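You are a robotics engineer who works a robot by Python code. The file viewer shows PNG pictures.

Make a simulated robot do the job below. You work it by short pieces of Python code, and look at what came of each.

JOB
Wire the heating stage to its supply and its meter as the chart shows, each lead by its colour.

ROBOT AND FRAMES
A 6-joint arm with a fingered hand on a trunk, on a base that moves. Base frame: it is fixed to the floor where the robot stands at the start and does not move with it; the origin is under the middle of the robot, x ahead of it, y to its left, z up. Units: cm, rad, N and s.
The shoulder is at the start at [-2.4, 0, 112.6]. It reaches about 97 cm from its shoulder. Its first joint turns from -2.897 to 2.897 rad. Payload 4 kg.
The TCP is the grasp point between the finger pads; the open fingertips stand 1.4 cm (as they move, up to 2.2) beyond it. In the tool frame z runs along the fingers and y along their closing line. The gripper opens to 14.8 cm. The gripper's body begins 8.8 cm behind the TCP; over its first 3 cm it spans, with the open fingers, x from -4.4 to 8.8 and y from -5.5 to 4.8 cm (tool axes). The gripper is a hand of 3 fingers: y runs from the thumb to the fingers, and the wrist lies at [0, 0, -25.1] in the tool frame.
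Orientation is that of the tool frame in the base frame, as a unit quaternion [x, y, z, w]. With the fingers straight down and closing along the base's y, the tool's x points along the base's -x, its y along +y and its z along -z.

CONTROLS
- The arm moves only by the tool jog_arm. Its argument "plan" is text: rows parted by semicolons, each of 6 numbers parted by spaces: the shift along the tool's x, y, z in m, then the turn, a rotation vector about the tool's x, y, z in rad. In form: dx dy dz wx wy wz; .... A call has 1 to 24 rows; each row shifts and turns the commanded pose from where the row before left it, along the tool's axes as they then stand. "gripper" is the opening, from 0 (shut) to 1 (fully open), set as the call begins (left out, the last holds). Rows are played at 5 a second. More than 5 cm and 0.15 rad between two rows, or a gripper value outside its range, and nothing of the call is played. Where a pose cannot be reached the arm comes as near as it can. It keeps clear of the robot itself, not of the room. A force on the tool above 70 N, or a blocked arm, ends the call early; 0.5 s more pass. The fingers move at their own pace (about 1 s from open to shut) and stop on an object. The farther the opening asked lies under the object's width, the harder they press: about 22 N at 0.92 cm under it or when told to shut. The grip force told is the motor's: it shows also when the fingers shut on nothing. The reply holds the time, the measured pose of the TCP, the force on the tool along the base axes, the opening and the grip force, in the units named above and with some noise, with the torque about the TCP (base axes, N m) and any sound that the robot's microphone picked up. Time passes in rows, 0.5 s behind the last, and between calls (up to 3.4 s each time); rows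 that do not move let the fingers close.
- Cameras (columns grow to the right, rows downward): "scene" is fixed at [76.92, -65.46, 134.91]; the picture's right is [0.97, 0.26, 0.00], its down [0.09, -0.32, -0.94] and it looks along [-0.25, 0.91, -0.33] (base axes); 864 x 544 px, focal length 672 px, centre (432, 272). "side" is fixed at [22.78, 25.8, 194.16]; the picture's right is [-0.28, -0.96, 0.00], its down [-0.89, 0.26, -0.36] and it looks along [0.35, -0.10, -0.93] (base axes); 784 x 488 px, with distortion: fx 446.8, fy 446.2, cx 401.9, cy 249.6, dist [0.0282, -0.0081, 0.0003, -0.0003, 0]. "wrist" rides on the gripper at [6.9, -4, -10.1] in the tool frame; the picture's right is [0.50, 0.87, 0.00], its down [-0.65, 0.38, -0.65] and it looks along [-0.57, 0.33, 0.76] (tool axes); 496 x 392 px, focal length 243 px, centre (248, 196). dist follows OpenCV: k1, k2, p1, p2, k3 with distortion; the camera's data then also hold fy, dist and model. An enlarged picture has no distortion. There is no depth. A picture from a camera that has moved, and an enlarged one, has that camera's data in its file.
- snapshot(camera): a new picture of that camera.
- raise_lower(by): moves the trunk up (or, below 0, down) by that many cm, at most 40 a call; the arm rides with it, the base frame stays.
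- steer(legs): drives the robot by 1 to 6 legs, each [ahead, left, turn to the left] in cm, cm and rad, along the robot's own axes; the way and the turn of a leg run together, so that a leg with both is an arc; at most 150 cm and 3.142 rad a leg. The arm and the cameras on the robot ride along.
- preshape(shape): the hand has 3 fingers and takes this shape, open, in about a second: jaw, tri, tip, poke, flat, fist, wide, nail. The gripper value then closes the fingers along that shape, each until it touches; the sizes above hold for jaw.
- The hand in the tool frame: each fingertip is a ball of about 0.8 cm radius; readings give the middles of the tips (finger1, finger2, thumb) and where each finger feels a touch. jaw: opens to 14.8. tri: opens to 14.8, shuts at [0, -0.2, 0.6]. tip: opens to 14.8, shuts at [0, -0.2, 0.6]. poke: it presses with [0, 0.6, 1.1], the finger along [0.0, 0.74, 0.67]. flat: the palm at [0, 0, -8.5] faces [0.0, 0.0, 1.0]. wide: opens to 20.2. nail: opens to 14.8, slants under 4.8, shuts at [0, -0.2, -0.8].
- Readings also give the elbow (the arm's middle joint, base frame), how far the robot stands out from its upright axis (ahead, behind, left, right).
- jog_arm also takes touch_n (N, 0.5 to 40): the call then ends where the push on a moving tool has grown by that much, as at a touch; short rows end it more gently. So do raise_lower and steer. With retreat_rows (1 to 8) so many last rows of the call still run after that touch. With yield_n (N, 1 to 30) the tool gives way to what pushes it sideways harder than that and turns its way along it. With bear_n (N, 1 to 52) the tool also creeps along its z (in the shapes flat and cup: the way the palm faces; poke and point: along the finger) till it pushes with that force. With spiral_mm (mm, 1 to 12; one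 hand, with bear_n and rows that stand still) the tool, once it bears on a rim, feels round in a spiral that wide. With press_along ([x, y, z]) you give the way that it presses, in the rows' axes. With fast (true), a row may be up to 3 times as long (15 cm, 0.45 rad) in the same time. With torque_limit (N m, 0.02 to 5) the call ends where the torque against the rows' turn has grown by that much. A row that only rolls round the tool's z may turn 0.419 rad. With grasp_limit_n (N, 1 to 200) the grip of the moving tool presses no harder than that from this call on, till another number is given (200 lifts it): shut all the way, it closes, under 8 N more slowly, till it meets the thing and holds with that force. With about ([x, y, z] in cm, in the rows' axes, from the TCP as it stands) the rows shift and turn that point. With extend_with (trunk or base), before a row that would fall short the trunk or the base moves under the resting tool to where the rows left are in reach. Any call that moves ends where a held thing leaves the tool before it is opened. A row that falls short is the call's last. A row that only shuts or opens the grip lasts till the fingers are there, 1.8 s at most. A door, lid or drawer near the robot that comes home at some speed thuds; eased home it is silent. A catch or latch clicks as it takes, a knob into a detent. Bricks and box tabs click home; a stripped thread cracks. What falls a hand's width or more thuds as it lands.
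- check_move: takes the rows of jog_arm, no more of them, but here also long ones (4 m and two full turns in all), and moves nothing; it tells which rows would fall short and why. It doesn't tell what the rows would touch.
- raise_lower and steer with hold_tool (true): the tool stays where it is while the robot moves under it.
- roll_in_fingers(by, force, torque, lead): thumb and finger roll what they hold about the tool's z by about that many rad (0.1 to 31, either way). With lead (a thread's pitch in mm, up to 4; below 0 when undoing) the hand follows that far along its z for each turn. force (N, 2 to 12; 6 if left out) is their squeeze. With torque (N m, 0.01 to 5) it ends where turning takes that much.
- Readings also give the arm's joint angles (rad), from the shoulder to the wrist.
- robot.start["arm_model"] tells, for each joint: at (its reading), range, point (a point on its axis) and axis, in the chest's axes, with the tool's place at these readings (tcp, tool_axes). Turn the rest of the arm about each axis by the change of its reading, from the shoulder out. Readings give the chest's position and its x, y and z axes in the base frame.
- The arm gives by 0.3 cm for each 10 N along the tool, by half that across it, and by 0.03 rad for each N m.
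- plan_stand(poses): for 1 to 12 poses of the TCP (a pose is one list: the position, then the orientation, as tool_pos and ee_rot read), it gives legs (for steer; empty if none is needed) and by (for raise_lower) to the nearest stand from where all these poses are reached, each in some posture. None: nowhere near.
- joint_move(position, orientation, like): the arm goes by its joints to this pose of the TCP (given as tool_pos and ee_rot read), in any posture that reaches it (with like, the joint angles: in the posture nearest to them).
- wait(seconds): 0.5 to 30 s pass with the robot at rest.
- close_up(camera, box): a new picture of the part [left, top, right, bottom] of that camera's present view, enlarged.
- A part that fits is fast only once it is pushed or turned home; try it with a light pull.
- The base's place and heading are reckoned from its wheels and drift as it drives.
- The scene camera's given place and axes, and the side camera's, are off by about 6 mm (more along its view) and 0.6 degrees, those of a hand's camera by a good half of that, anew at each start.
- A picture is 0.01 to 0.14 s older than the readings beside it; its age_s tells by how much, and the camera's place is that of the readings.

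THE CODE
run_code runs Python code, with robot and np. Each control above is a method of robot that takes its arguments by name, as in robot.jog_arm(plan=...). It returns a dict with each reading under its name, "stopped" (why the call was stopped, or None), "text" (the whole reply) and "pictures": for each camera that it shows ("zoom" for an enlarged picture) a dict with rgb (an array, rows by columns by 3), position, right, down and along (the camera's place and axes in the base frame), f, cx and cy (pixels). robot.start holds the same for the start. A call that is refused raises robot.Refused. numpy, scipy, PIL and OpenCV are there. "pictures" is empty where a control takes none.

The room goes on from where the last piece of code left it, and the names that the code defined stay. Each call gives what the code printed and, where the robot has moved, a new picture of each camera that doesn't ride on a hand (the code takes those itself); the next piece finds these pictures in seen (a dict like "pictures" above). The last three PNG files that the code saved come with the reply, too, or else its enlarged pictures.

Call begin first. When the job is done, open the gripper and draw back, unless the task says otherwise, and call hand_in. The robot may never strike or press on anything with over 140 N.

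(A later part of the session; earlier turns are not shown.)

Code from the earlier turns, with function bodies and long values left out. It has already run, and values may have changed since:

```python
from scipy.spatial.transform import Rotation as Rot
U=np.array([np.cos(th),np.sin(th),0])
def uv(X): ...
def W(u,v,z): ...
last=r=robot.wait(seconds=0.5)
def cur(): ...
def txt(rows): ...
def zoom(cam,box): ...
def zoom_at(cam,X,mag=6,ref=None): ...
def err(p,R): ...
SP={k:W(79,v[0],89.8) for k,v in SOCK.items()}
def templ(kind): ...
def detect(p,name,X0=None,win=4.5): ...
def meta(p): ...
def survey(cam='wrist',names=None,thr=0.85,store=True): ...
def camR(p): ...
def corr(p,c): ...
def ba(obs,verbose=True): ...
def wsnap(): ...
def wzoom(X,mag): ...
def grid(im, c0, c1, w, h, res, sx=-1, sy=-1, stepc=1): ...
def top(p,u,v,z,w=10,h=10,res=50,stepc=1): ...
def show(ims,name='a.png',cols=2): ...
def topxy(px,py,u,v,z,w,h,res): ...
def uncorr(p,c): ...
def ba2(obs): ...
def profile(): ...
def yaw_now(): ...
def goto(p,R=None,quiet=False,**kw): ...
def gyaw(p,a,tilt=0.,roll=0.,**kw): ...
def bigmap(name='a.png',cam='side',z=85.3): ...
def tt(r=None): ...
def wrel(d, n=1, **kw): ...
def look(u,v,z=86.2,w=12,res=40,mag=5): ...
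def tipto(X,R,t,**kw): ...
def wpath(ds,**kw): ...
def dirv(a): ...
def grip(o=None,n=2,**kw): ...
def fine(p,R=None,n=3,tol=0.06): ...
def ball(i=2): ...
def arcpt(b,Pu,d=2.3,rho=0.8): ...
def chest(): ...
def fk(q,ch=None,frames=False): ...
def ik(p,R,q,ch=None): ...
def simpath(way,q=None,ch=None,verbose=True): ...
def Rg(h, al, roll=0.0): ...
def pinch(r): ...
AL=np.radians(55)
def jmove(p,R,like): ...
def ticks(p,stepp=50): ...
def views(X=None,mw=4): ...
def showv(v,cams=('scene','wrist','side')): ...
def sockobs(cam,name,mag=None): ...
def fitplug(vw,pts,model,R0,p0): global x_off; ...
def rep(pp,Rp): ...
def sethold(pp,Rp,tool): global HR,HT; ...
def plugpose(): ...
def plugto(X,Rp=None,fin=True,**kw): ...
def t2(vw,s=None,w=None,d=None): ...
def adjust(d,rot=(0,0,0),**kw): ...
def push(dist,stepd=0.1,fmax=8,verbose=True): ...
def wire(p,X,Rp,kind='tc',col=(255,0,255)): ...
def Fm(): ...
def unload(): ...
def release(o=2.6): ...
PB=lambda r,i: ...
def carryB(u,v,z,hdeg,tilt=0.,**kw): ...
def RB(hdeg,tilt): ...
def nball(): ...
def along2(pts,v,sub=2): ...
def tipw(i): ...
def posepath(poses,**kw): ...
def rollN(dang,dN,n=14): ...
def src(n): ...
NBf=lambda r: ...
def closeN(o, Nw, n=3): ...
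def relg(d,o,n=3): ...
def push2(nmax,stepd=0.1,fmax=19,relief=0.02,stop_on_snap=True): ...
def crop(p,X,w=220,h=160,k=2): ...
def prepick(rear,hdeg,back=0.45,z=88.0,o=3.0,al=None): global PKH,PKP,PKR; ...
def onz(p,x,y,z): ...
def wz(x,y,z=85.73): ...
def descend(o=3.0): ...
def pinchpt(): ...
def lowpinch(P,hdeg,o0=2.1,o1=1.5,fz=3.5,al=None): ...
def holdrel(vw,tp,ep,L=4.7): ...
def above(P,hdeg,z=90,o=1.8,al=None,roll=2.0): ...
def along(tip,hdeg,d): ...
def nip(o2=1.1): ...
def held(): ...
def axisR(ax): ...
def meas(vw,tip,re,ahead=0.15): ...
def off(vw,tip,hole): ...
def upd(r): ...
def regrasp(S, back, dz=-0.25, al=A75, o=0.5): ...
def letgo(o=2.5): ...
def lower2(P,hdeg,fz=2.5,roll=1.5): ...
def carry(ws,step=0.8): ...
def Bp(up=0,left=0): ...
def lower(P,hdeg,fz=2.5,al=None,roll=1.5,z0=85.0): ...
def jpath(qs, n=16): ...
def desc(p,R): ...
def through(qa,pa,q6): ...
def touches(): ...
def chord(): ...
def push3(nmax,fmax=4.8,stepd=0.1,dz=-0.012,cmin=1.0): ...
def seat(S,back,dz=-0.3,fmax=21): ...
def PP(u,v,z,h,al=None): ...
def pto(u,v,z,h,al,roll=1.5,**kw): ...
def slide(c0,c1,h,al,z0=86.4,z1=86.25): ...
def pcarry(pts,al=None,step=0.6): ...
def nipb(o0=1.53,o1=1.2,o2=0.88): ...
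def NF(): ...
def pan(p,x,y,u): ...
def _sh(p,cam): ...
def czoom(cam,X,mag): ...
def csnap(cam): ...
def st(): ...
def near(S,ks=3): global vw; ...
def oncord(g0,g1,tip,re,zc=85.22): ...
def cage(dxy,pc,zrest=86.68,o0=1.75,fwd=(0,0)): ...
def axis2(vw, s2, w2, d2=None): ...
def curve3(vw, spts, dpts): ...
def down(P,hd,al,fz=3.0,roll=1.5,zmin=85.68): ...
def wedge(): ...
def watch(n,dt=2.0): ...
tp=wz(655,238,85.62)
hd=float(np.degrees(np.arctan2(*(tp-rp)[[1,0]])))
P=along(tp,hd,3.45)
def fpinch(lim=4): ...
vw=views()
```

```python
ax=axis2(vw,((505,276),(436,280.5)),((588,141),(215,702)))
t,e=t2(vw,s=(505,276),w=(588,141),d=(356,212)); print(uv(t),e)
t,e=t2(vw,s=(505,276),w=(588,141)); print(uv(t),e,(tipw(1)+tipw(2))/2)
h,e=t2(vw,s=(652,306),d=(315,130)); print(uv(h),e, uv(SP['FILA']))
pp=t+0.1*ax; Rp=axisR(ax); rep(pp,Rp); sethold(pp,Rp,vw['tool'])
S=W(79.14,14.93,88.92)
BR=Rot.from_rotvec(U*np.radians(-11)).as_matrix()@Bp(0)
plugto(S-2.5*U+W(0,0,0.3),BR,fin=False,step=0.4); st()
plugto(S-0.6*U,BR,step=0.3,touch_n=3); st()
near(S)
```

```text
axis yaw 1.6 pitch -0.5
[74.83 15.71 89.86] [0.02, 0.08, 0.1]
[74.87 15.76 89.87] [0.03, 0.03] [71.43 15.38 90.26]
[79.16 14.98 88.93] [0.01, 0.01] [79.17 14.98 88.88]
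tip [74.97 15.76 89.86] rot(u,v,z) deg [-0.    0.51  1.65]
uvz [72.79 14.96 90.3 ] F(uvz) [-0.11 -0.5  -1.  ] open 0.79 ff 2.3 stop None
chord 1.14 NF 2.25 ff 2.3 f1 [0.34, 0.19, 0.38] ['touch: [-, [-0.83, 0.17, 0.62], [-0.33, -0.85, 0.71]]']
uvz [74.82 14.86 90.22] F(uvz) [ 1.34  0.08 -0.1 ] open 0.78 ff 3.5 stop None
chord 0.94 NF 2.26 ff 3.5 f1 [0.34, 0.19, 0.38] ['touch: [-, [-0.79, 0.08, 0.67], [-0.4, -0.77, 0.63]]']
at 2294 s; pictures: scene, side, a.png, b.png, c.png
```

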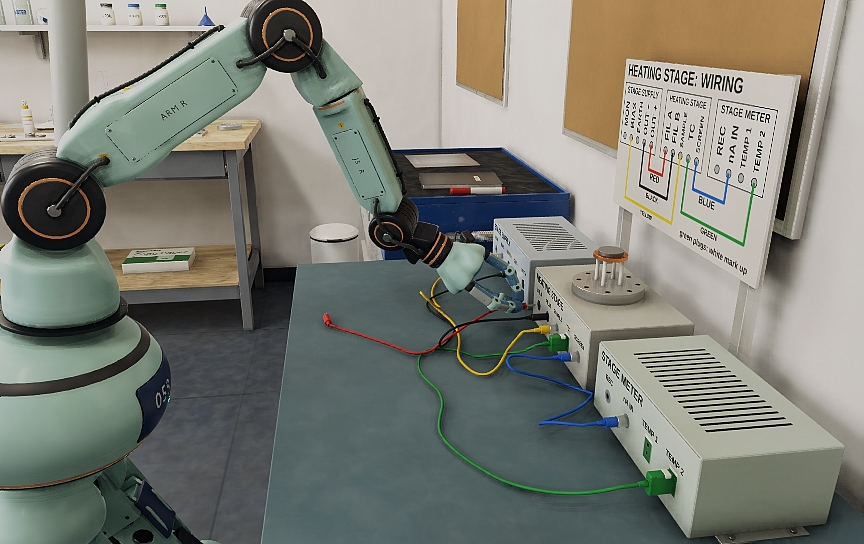

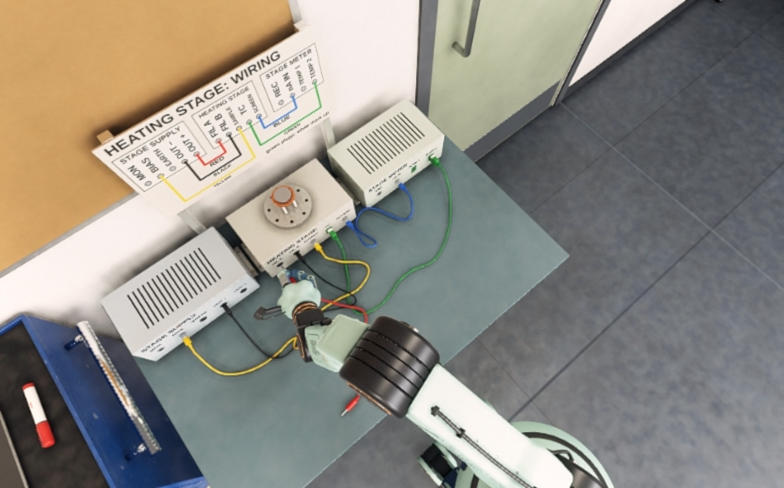

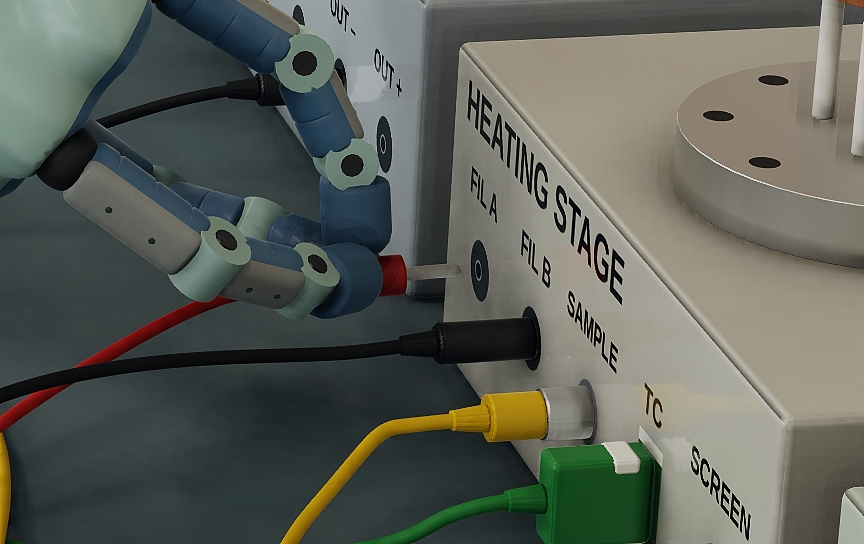

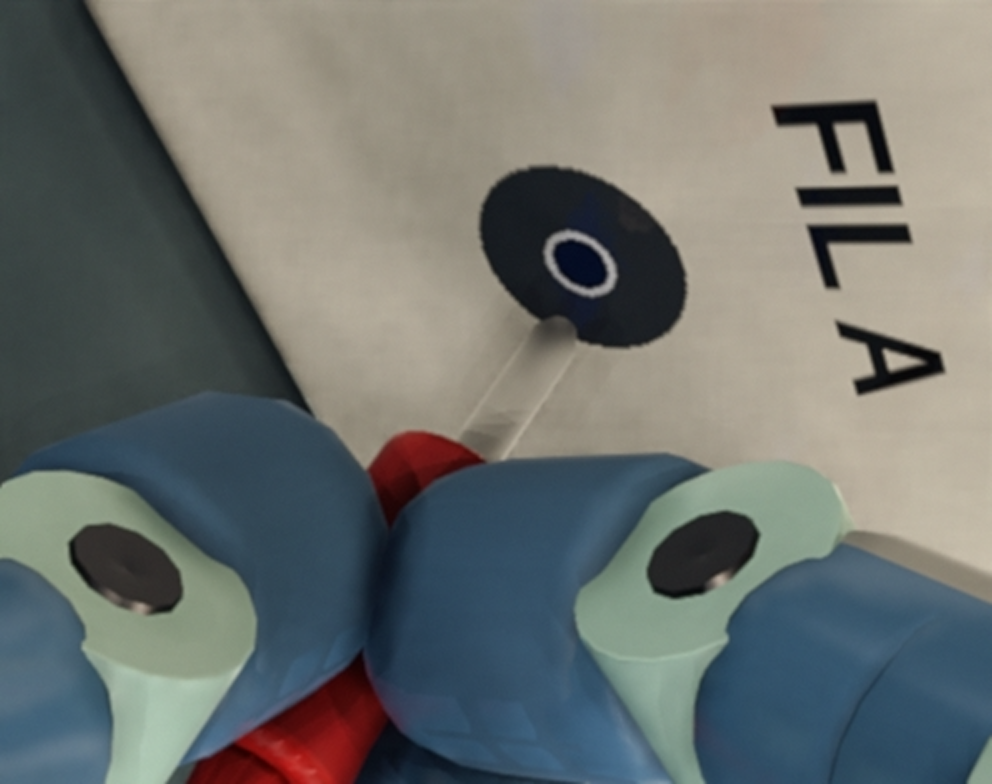

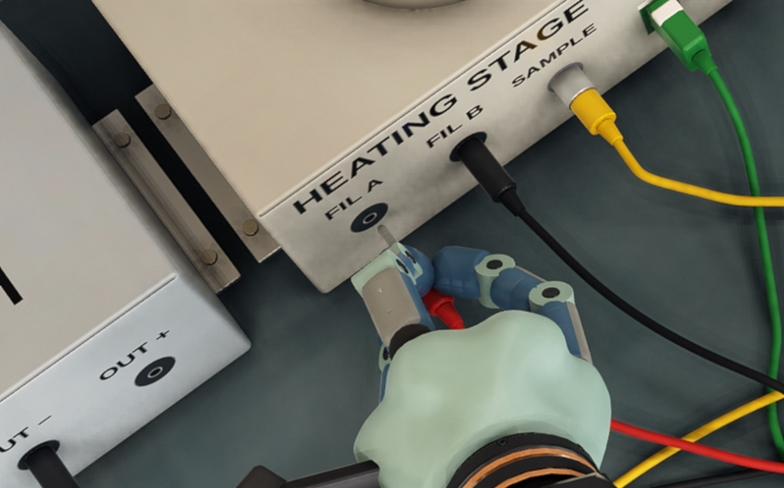

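```python
d=off(vw,dict(s=(456,270),w=(555,336)),dict(s=(479,270),w=(580,263)))
d3=off(vw,dict(s=(456,270),w=(555,336),d=(383,230)),dict(s=(479,270),w=(580,263),d=(369,218)))
ax=axis2(vw,((456,270),(408,273)),((555,336),(482,450)))
wrel((d[0]-0.28,d[1],d[2]),2); st()
near(S)
```

```text
tip [78.41 14.85 89.02] hole [79.14 14.96 88.92] off [ 0.73  0.11 -0.1 ]
tip [78.37 14.84 89.01] hole [79.14 14.98 88.92] off [ 0.77  0.13 -0.1 ]
axis yaw 1.0 pitch -0.5
chord 1.02 NF 2.26 ff 3.8 f1 [0.34, 0.19, 0.38] ['touch: [-, [-0.85, 0.14, 0.69], [-0.37, -0.76, 0.68]]']
at 2295 s; pictures: scene, side, a.png, b.png, c.png
```

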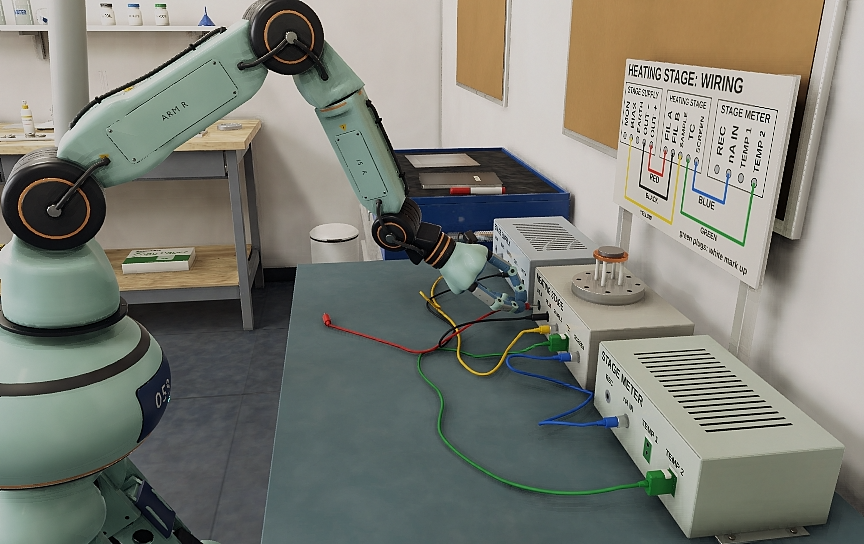

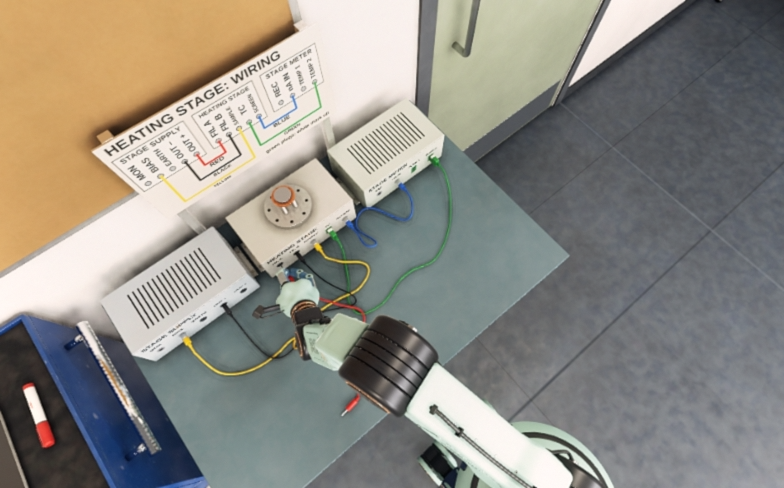

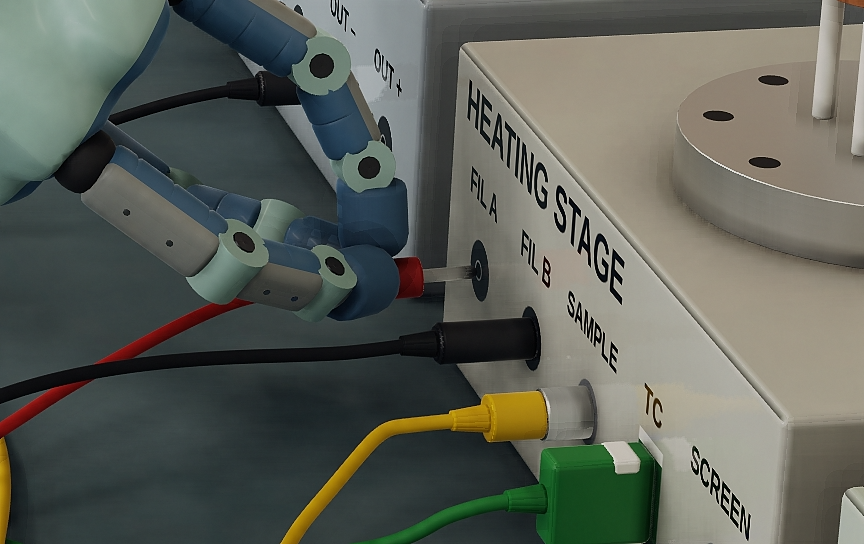

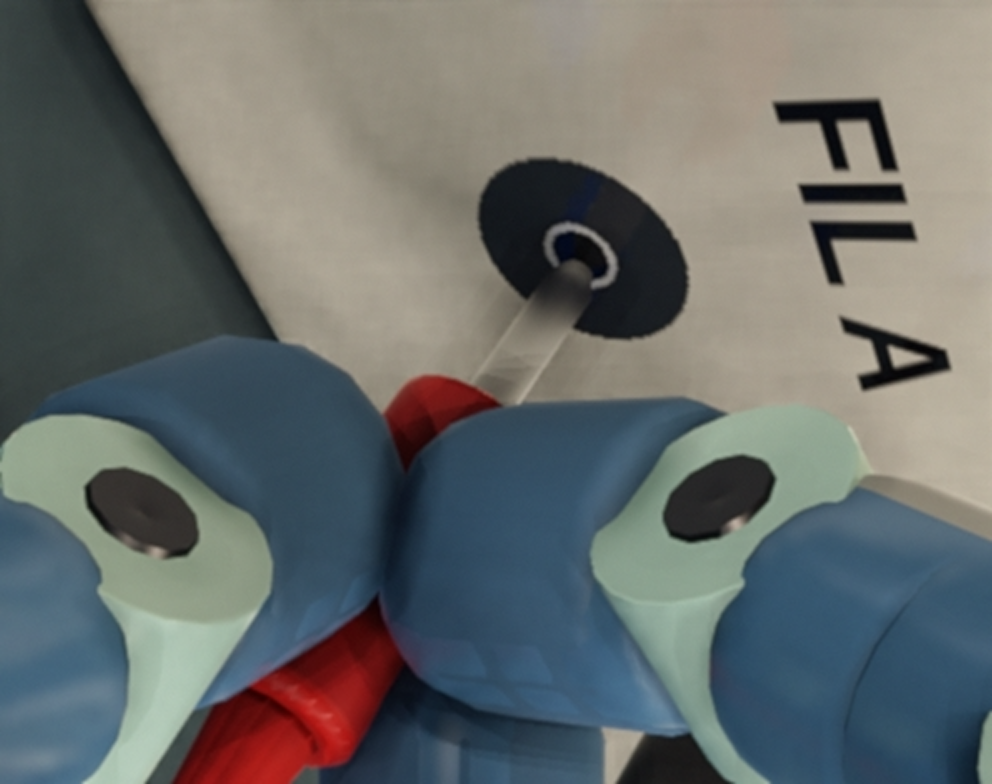

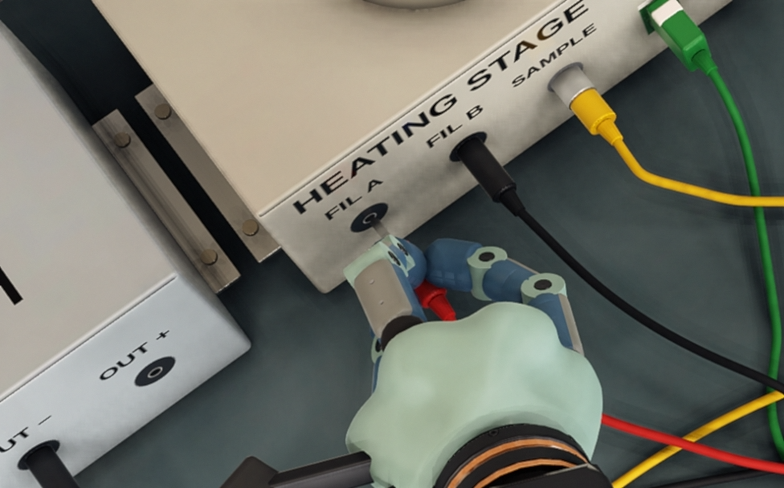

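```python
d=off(vw,dict(s=(473,273),w=(572,279)),dict(s=(479,270),w=(580,256)))
wrel((0.12,d[1],d[2]),1)
push3(13,fmax=5.0,dz=-0.012,cmin=0.8); st()
near(S)
```

```text
tip [78.96 14.88 88.89] hole [79.15 14.97 88.92] off [0.19 0.08 0.03]
[79.31 15.2  88.97] F [-0.42 -0.29  0.07] ff 2.8 chord 1.05 NF 2.26
[79.22 15.13 88.68] F [-0.09  0.05 -0.33] ff 3.0 chord 1.10 NF 2.26
[79.53 15.15 88.91] F [ 0.31  0.09 -0.52] ff 3.3 chord 1.00 NF 2.26
[79.52 15.13 88.91] F [-0.3  -0.   -0.38] ff 3.5 chord 1.06 NF 2.13
[79.57 15.05 88.89] F [-1.56  0.65  0.29] ff 3.3 chord 0.92 NF 2.13
[79.6  15.02 88.93] F [-2.16  0.14  0.  ] ff 3.0 chord 1.01 NF 2.13
[79.85 15.21 88.9 ] F [-1.54 -0.11  0.71] ff 6.0 chord 1.01 NF 1.65
[79.89 15.15 88.86] F [-2.03 -0.06  1.17] ff 7.4 chord 0.00 NF 1.74
chord 0.00 NF 1.74 ff 7.4 f1 [0.34, 0.16, 0.64] []
at 2302 s; pictures: scene, side, a.png, b.png, c.png
```

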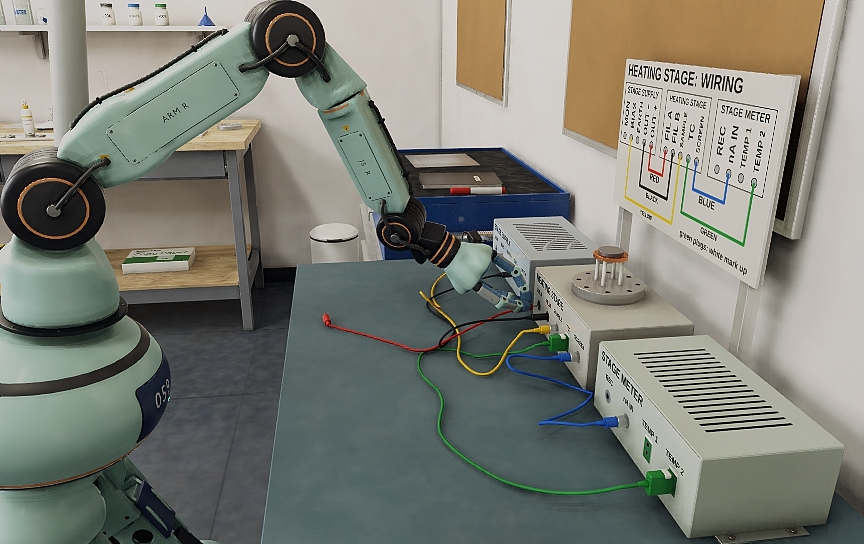

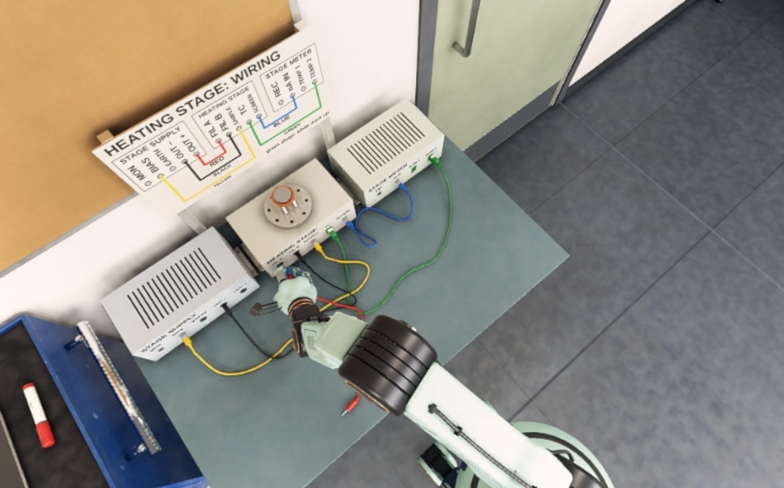

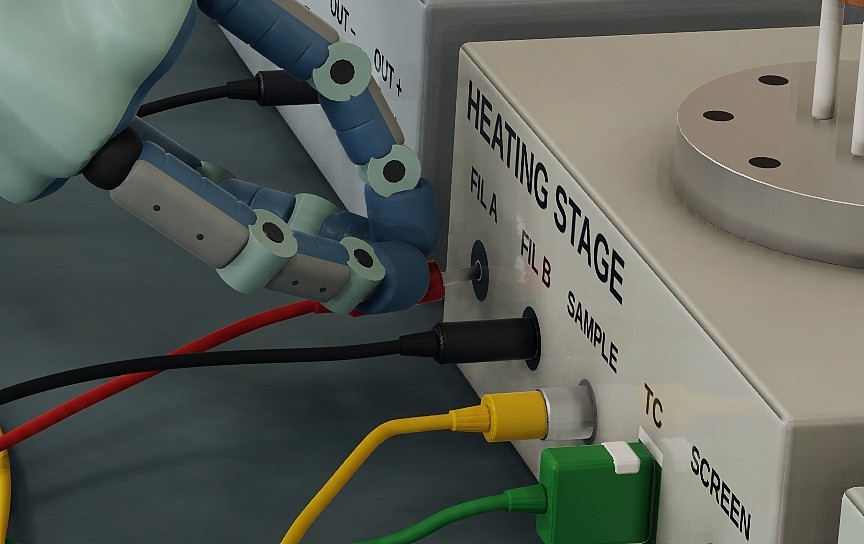

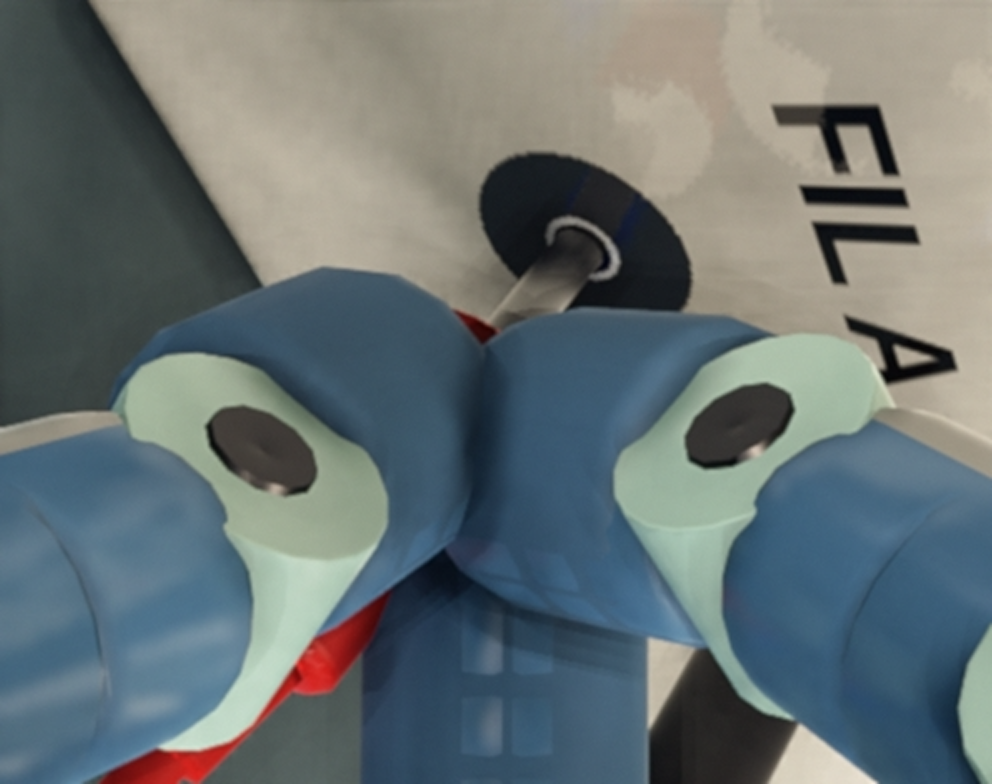

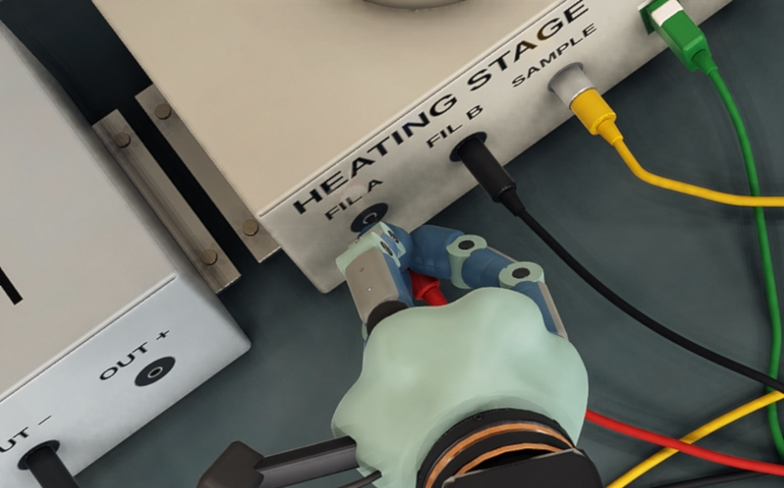

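```python
print([tipw(i) for i in range(3)])
relg((0.1,0,0.15),2.15,2)
pc=(tipw(1)+tipw(2))/2; print(pc)
wrel((76.0-pc[0],14.97-pc[1],87.95-pc[2]),5); tt(); print([tipw(i) for i in range(3)])
vw=views(S-1.5*U); showv(vw)
```

```text
[array([76.92, 15.11, 90.08]), array([76.45, 13.97, 89.51]), array([76.52, 15.69, 89.25])]
uvz [76.39 15.07 90.18] F [-0.2  0.3 -0.1] | wrist_torque: [-0.01, 0.02, 0.02] | opening: 2.05 | finger_force: 0.0 | fingertips: [[1.55, 0.98, 0.57], [-1.59, 0.87, 0.54], [0.03, -1.89, 0.55]]
    [array([77.89, 15.16, 91.37]), array([76.27, 13.36, 89.37]), array([76.36, 16.52, 88.85])]
[76.31 14.94 89.11]
uvz [75.95 15.08 89.13] F [ 0.49  0.12 -0.4 ] | wrist_torque: [0.01, 0.03, 0.02] | opening: 2.06 | finger_force: 0.1 | fingertips: [[1.55, 0.98, 0.57], [-1.59, 0.87, 0.54], [0.03, -1.89, 0.55]]
[array([77.45, 15.17, 90.32]), array([75.83, 13.38, 88.32]), array([75.93, 16.53, 87.8 ])]
at 2305 s; pictures: scene, side, a.png, b.png, c.png
```

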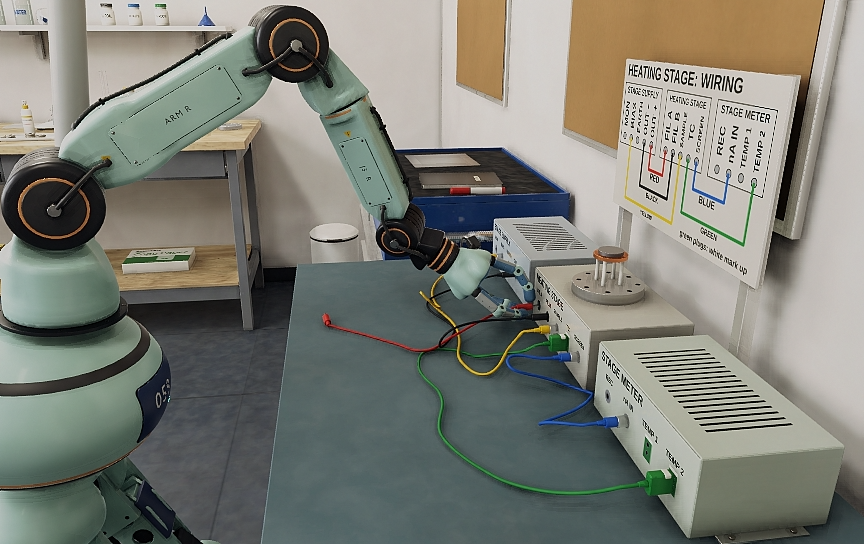

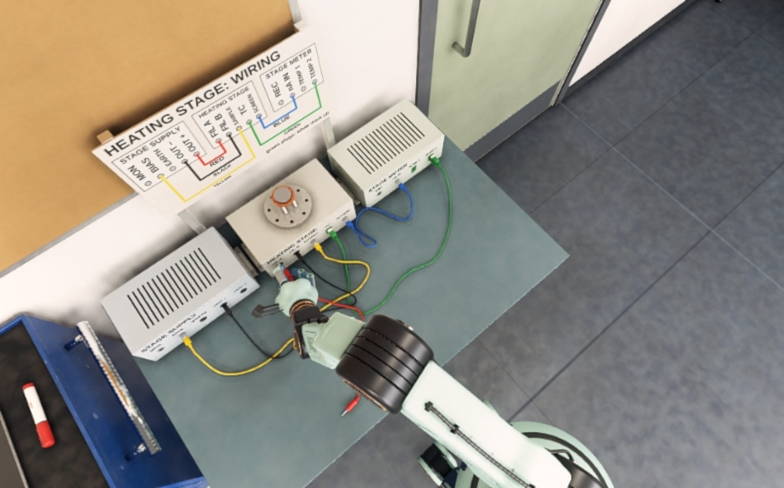

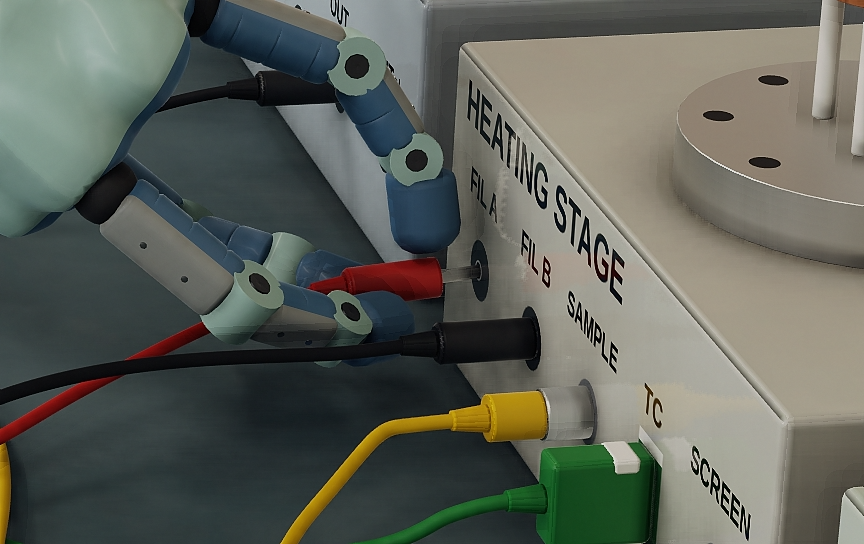

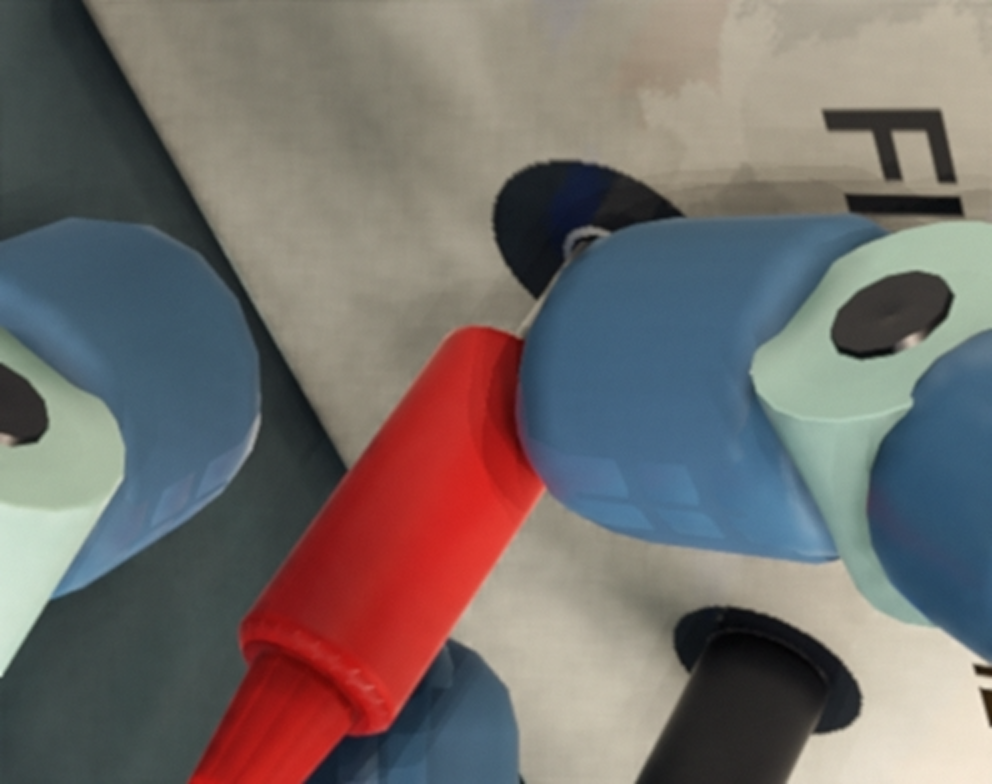

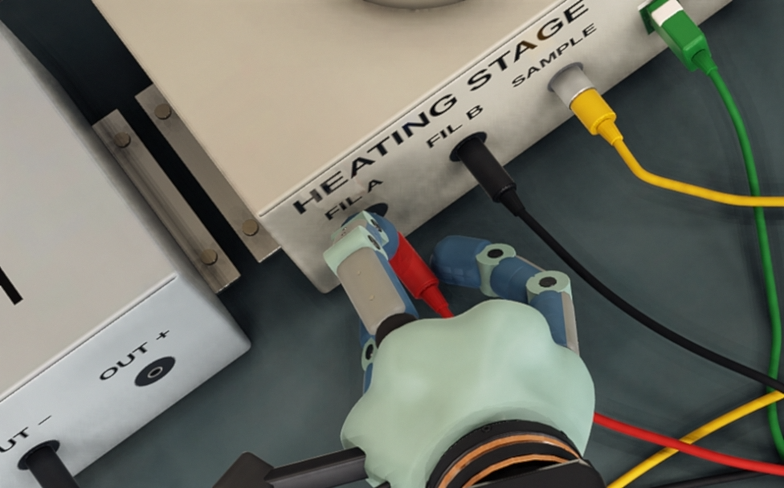

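```python
b,e=t2(vw,s=(346,283),w=(314,678),d=(424,283)); print('rear',uv(b),e)
b,e=t2(vw,s=(346,283),w=(314,678)); print('rear',uv(b),e)
bu=uv(b); f=(79.15-3.25-bu[0])/(79.15-bu[0]); A=bu+f*(np.array([79.15,14.97,88.92])-bu); print('axis at pinch',A)
R=Rg(np.radians(-5),np.radians(72),np.radians(-6)); X=W(A[0],A[1],A[2]-0.32)
tipto(X,R,pinch(1.4),step=0.25,astep=0.035,touch_n=3,quiet=True)
if not last['stopped']: fine(X-R@pinch(1.4),R,n=2,tol=0.08)
tt(); print([tipw(i) for i in range(3)])
vw=views(S-1.5*U); showv(vw)
```

```text
rear [75.16 14.82 88.87] [0.09, 0.08, 0.17]
rear [75.08 14.82 88.85] [0.0, 0.0]
axis at pinch [75.9  14.85 88.86]
uvz [75.57 14.88 89.35] F [-0.32  0.03 -0.5 ] | wrist_torque: [-0.01, 0.0, 0.0] | opening: 2.06 | finger_force: 0.0 | fingertips: [[1.55, 0.98, 0.57], [-1.59, 0.87, 0.54], [0.03, -1.89, 0.55]]
[array([76.7 , 14.87, 90.9 ]), array([75.64, 13.23, 88.44]), array([75.93, 16.4 , 88.14])]
at 2308 s; pictures: scene, side, a.png, b.png, c.png
```

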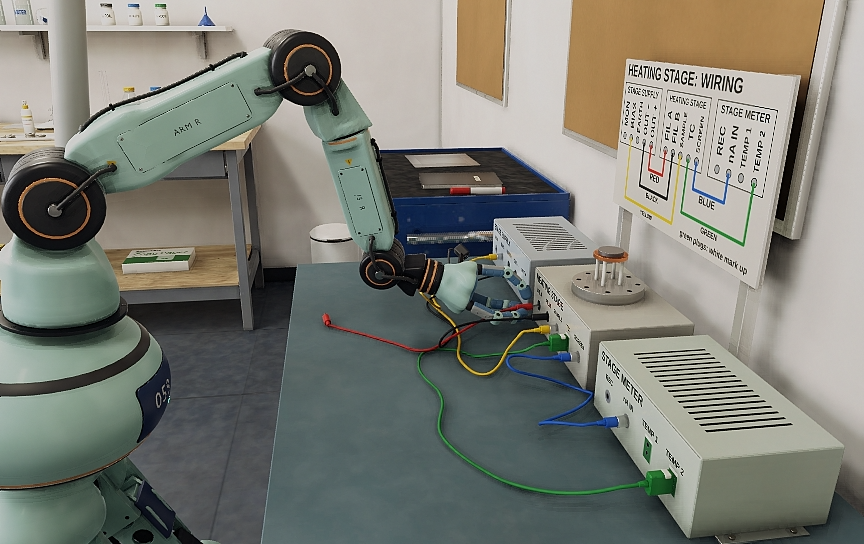

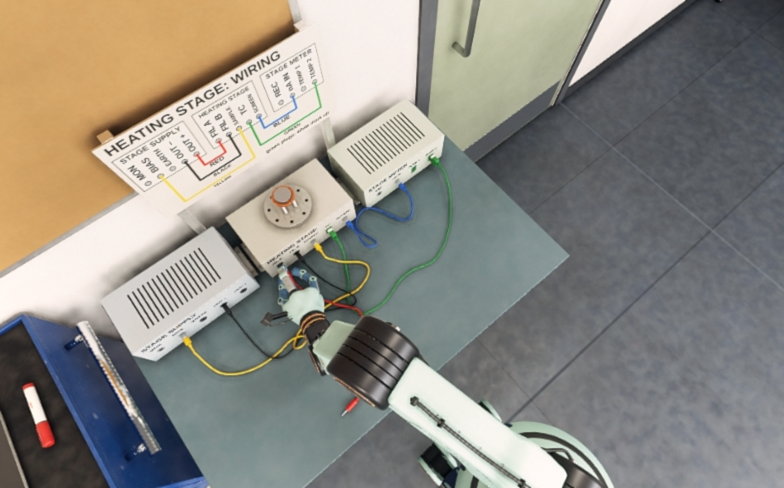

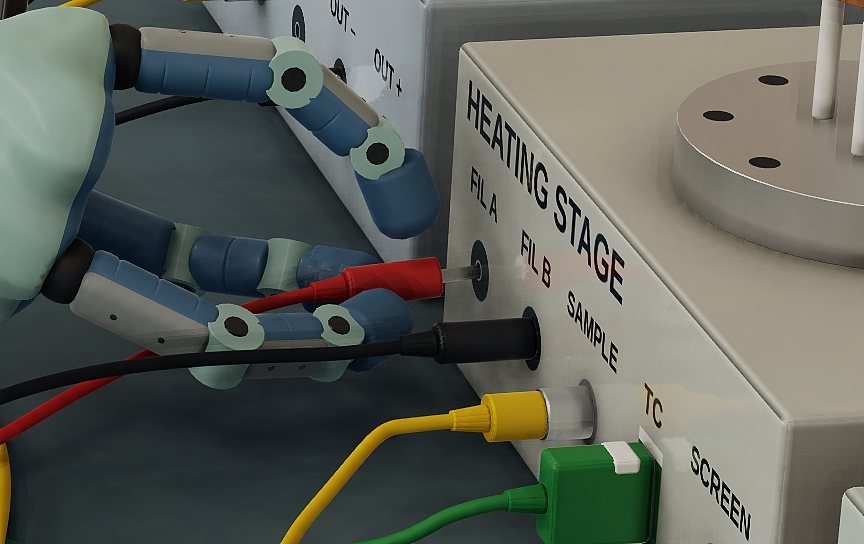

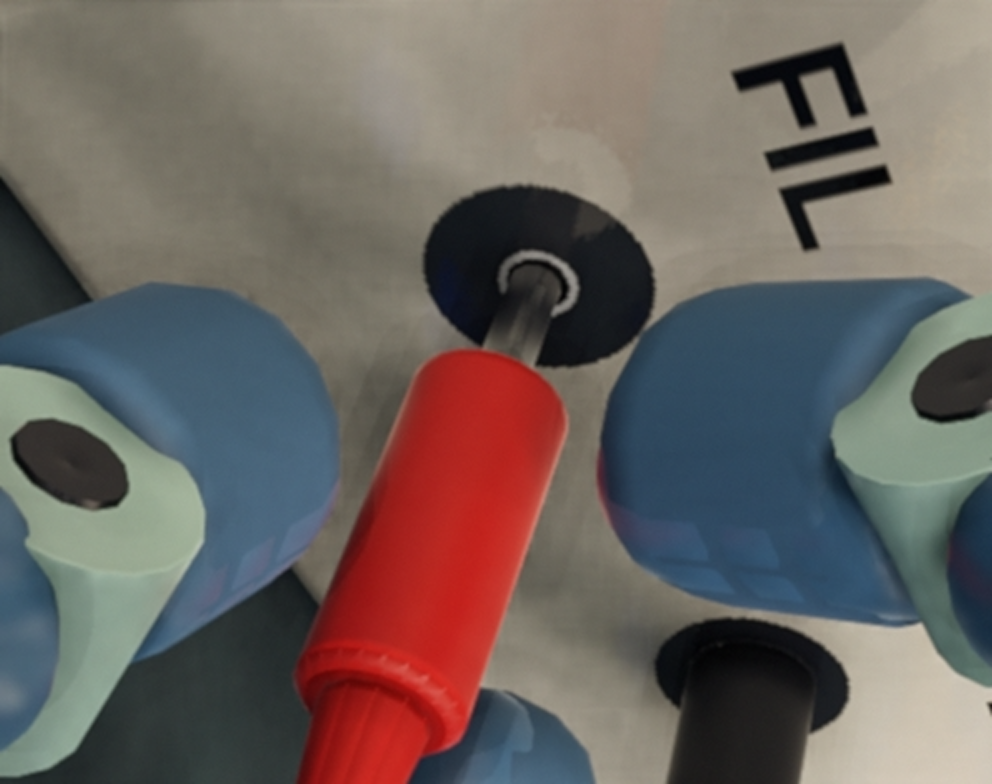

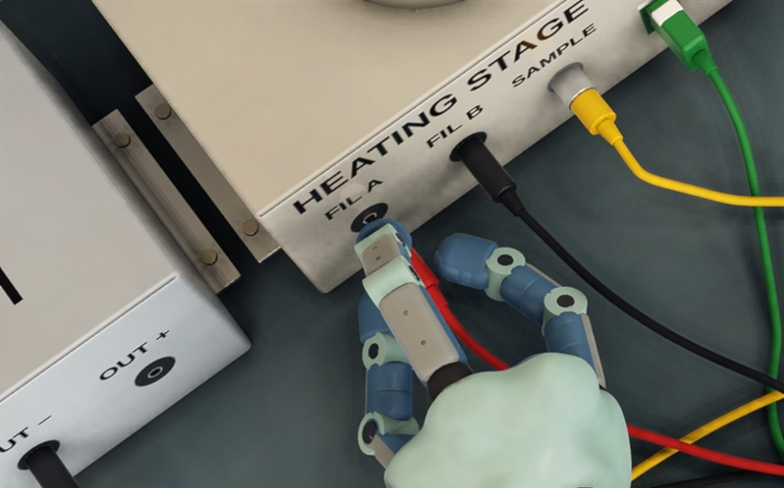

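```python
grip(1.6,2,grasp_limit_n=200); st()
for oo in (1.1,0.6):
    grip(oo,2); F=Fm(); print(F,end=' '); st(); wrel((0,np.clip(F[1]*0.02,-.15,.15),np.clip(F[2]*0.015,-.1,.1)),1)
grip(0.2,3); st(); print([tipw(i) for i in range(3)])
near(S)
```

```text
chord 1.07 NF 2.42 ff 4.1 f1 [1.03, 0.68, 0.26] ['touch: [-, [-0.64, 0.27, 0.41], [-0.1, -0.65, 0.53]]']
[-0.86  0.35  0.05] chord 1.16 NF 2.35 ff 7.2 f1 [0.83, 0.45, 0.31] ['touch: [[0.31, 0.17, 0.54], [-0.69, 0.27, 0.26], [-0.1, -0.7, 0.48]]']
[0.13 0.39 0.06] chord 1.35 NF 2.09 ff 14.8 f1 [0.73, 0.42, 0.26] ['touch: [[0.33, 0.2, 0.46], [-0.74, 0.31, 0.35], [-0.03, -0.82, 0.53]]']
chord 1.26 NF 2.12 ff 15.0 f1 [0.73, 0.42, 0.26] ['touch: [[0.29, 0.27, 0.51], [-0.73, 0.29, 0.3], [-0.12, -0.79, 0.53]]']
[array([76.03, 14.89, 90.05]), array([75.63, 13.71, 88.66]), array([75.88, 15.82, 88.55])]
at 2315 s; pictures: scene, side, a.png, b.png, c.png
```

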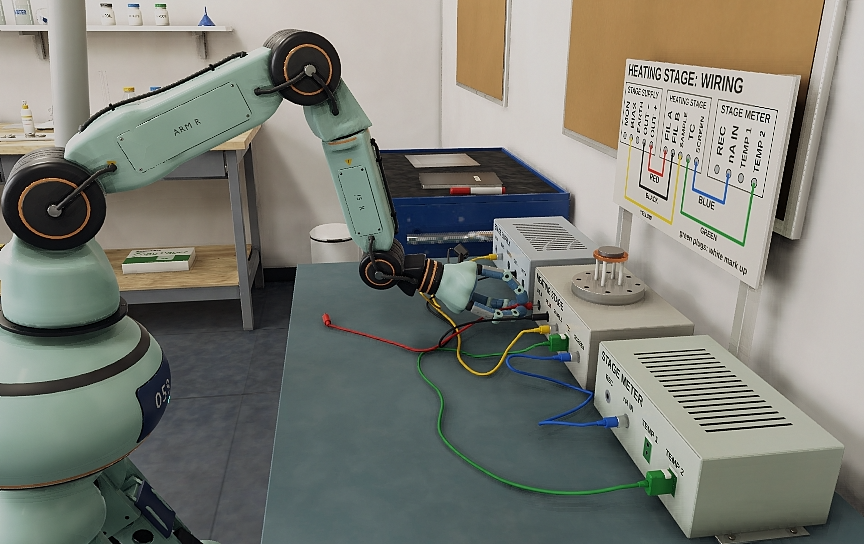

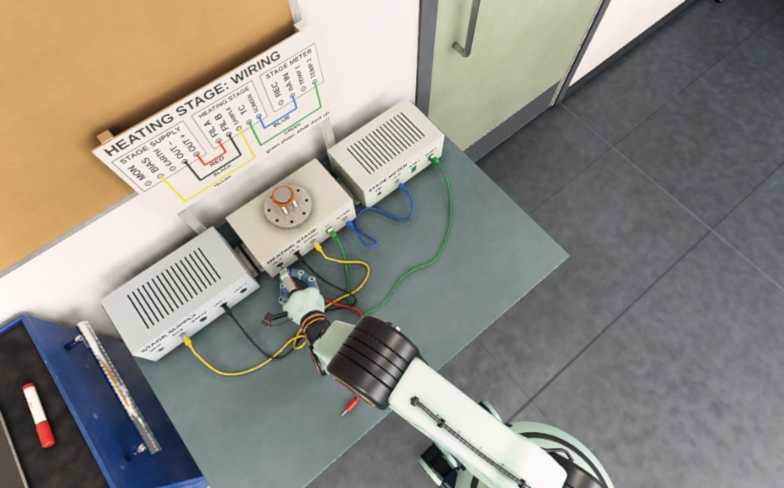

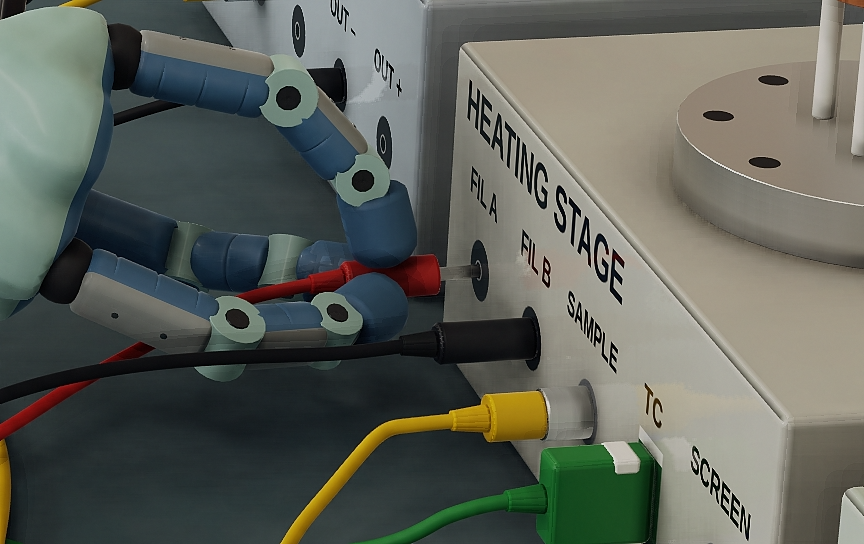

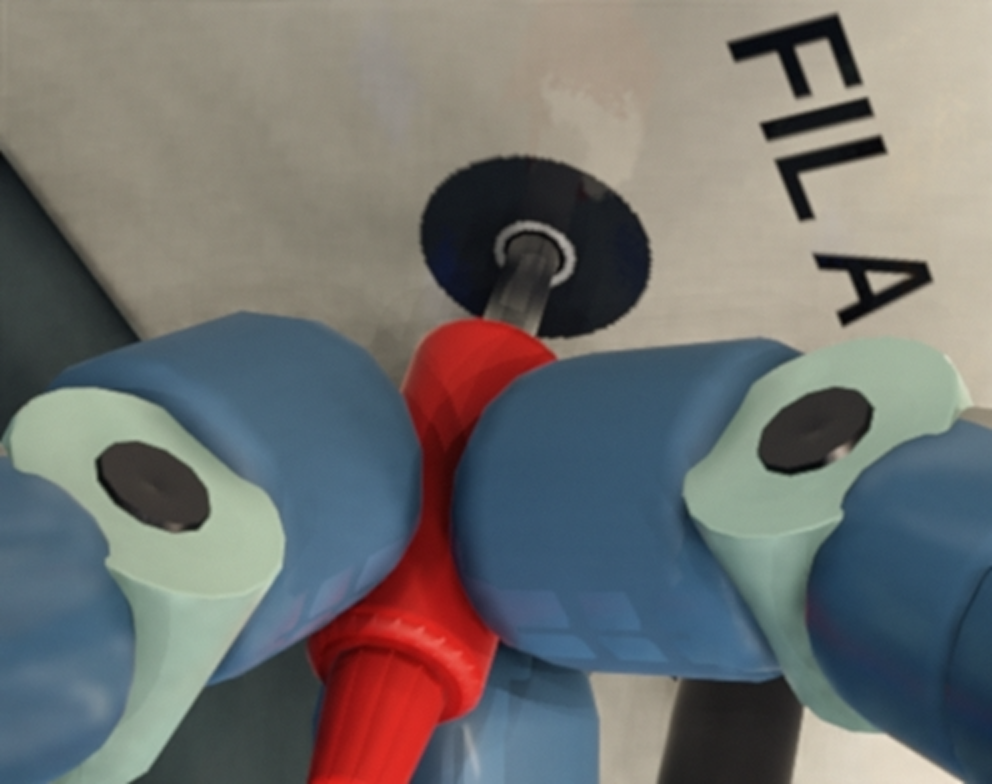

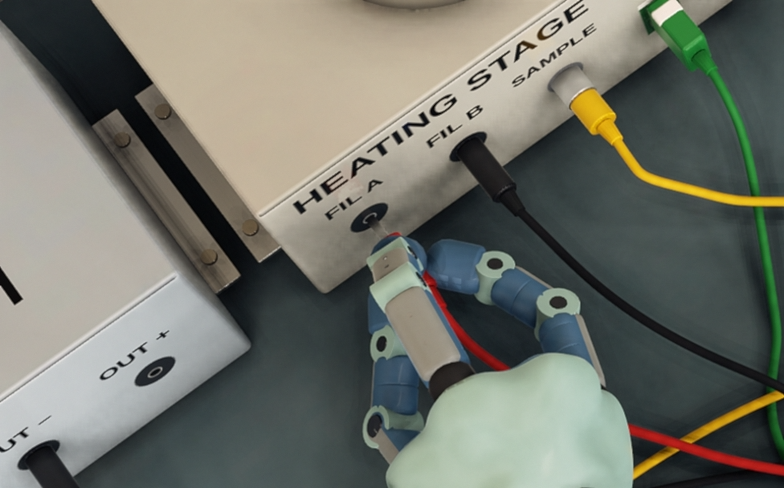

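```python
wrel((0.15,0.08,0),2)
F,hd=push2(28,0.1,17,relief=0.025,stop_on_snap=False); st()
near(S)
```

```text
[79.68 15.06 89.31] F [-2.45  0.63  0.82] ff 22.0  
[79.72 15.07 89.32] F [-3.65  0.61  0.41] ff 22.0  
[79.62 15.14 89.32] F [-4.15  0.32  0.31] ff 22.0  
[80.05 15.11 89.38] F [-3.32  0.27  0.32] ff 22.3  
[80.11 15.06 89.33] F [-3.11  0.26  0.73] ff 22.1  
[80.15 15.01 89.31] F [-3.06  0.73  0.3 ] ff 21.9  
[80.18 14.99 89.3 ] F [-4.21  0.87 -0.27] ff 21.5  
[80.17 15.05 89.26] F [-6.38  0.9  -0.44] ff 21.8  
[80.18 15.08 89.26] F [-7.37 -0.05 -0.26] ff 21.6  
[80.22 15.05 89.35] F [-7.99 -0.06  1.04] ff 21.7  
[80.26 15.05 89.32] F [-9.22 -0.91  1.61] ff 22.3  
[80.43 15.12 89.29] F [-9.04 -0.84 -0.01] ff 22.0  
[80.47 14.95 89.32] F [-9.76  0.45  0.12] ff 21.9  
[80.51 14.96 89.32] F [-11.41  -0.51   0.1 ] ff 21.7  
[80.65 15.04 89.21] F [-13.64  -1.53   0.16] ff 22.2  
[80.66 15.03 89.21] F [-13.77  -0.75  -0.25] ff 21.7  
   *** heard: snap
[81.03 15.07 89.23] F [-10.83  -0.58  -0.91] ff 21.2 ['heard: snap'] 
[81.02 15.06 89.24] F [-10.57  -0.28  -0.64] ff 22.0  
[81.03 15.04 89.24] F [-11.85   0.98  -0.27] ff 21.8  
[81.05 15.04 89.21] F [-14.03  -0.27   1.1 ] ff 21.8  
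[81.07 15.05 89.21] F [-16.37  -0.32  -0.17] ff 22.4  
[81.19 15.1  89.35] F [-18.15   0.57   1.57] ff 22.0  
chord 1.17 NF 2.12 ff 22.0 f1 [0.64, 0.42, 0.22] ['touch: [[0.31, 0.18, 0.63], [-0.84, 0.25, 0.3], [-0.17, -0.69, 0.48]]']
at 2344 s; pictures: scene, side, a.png, b.png, c.png
```

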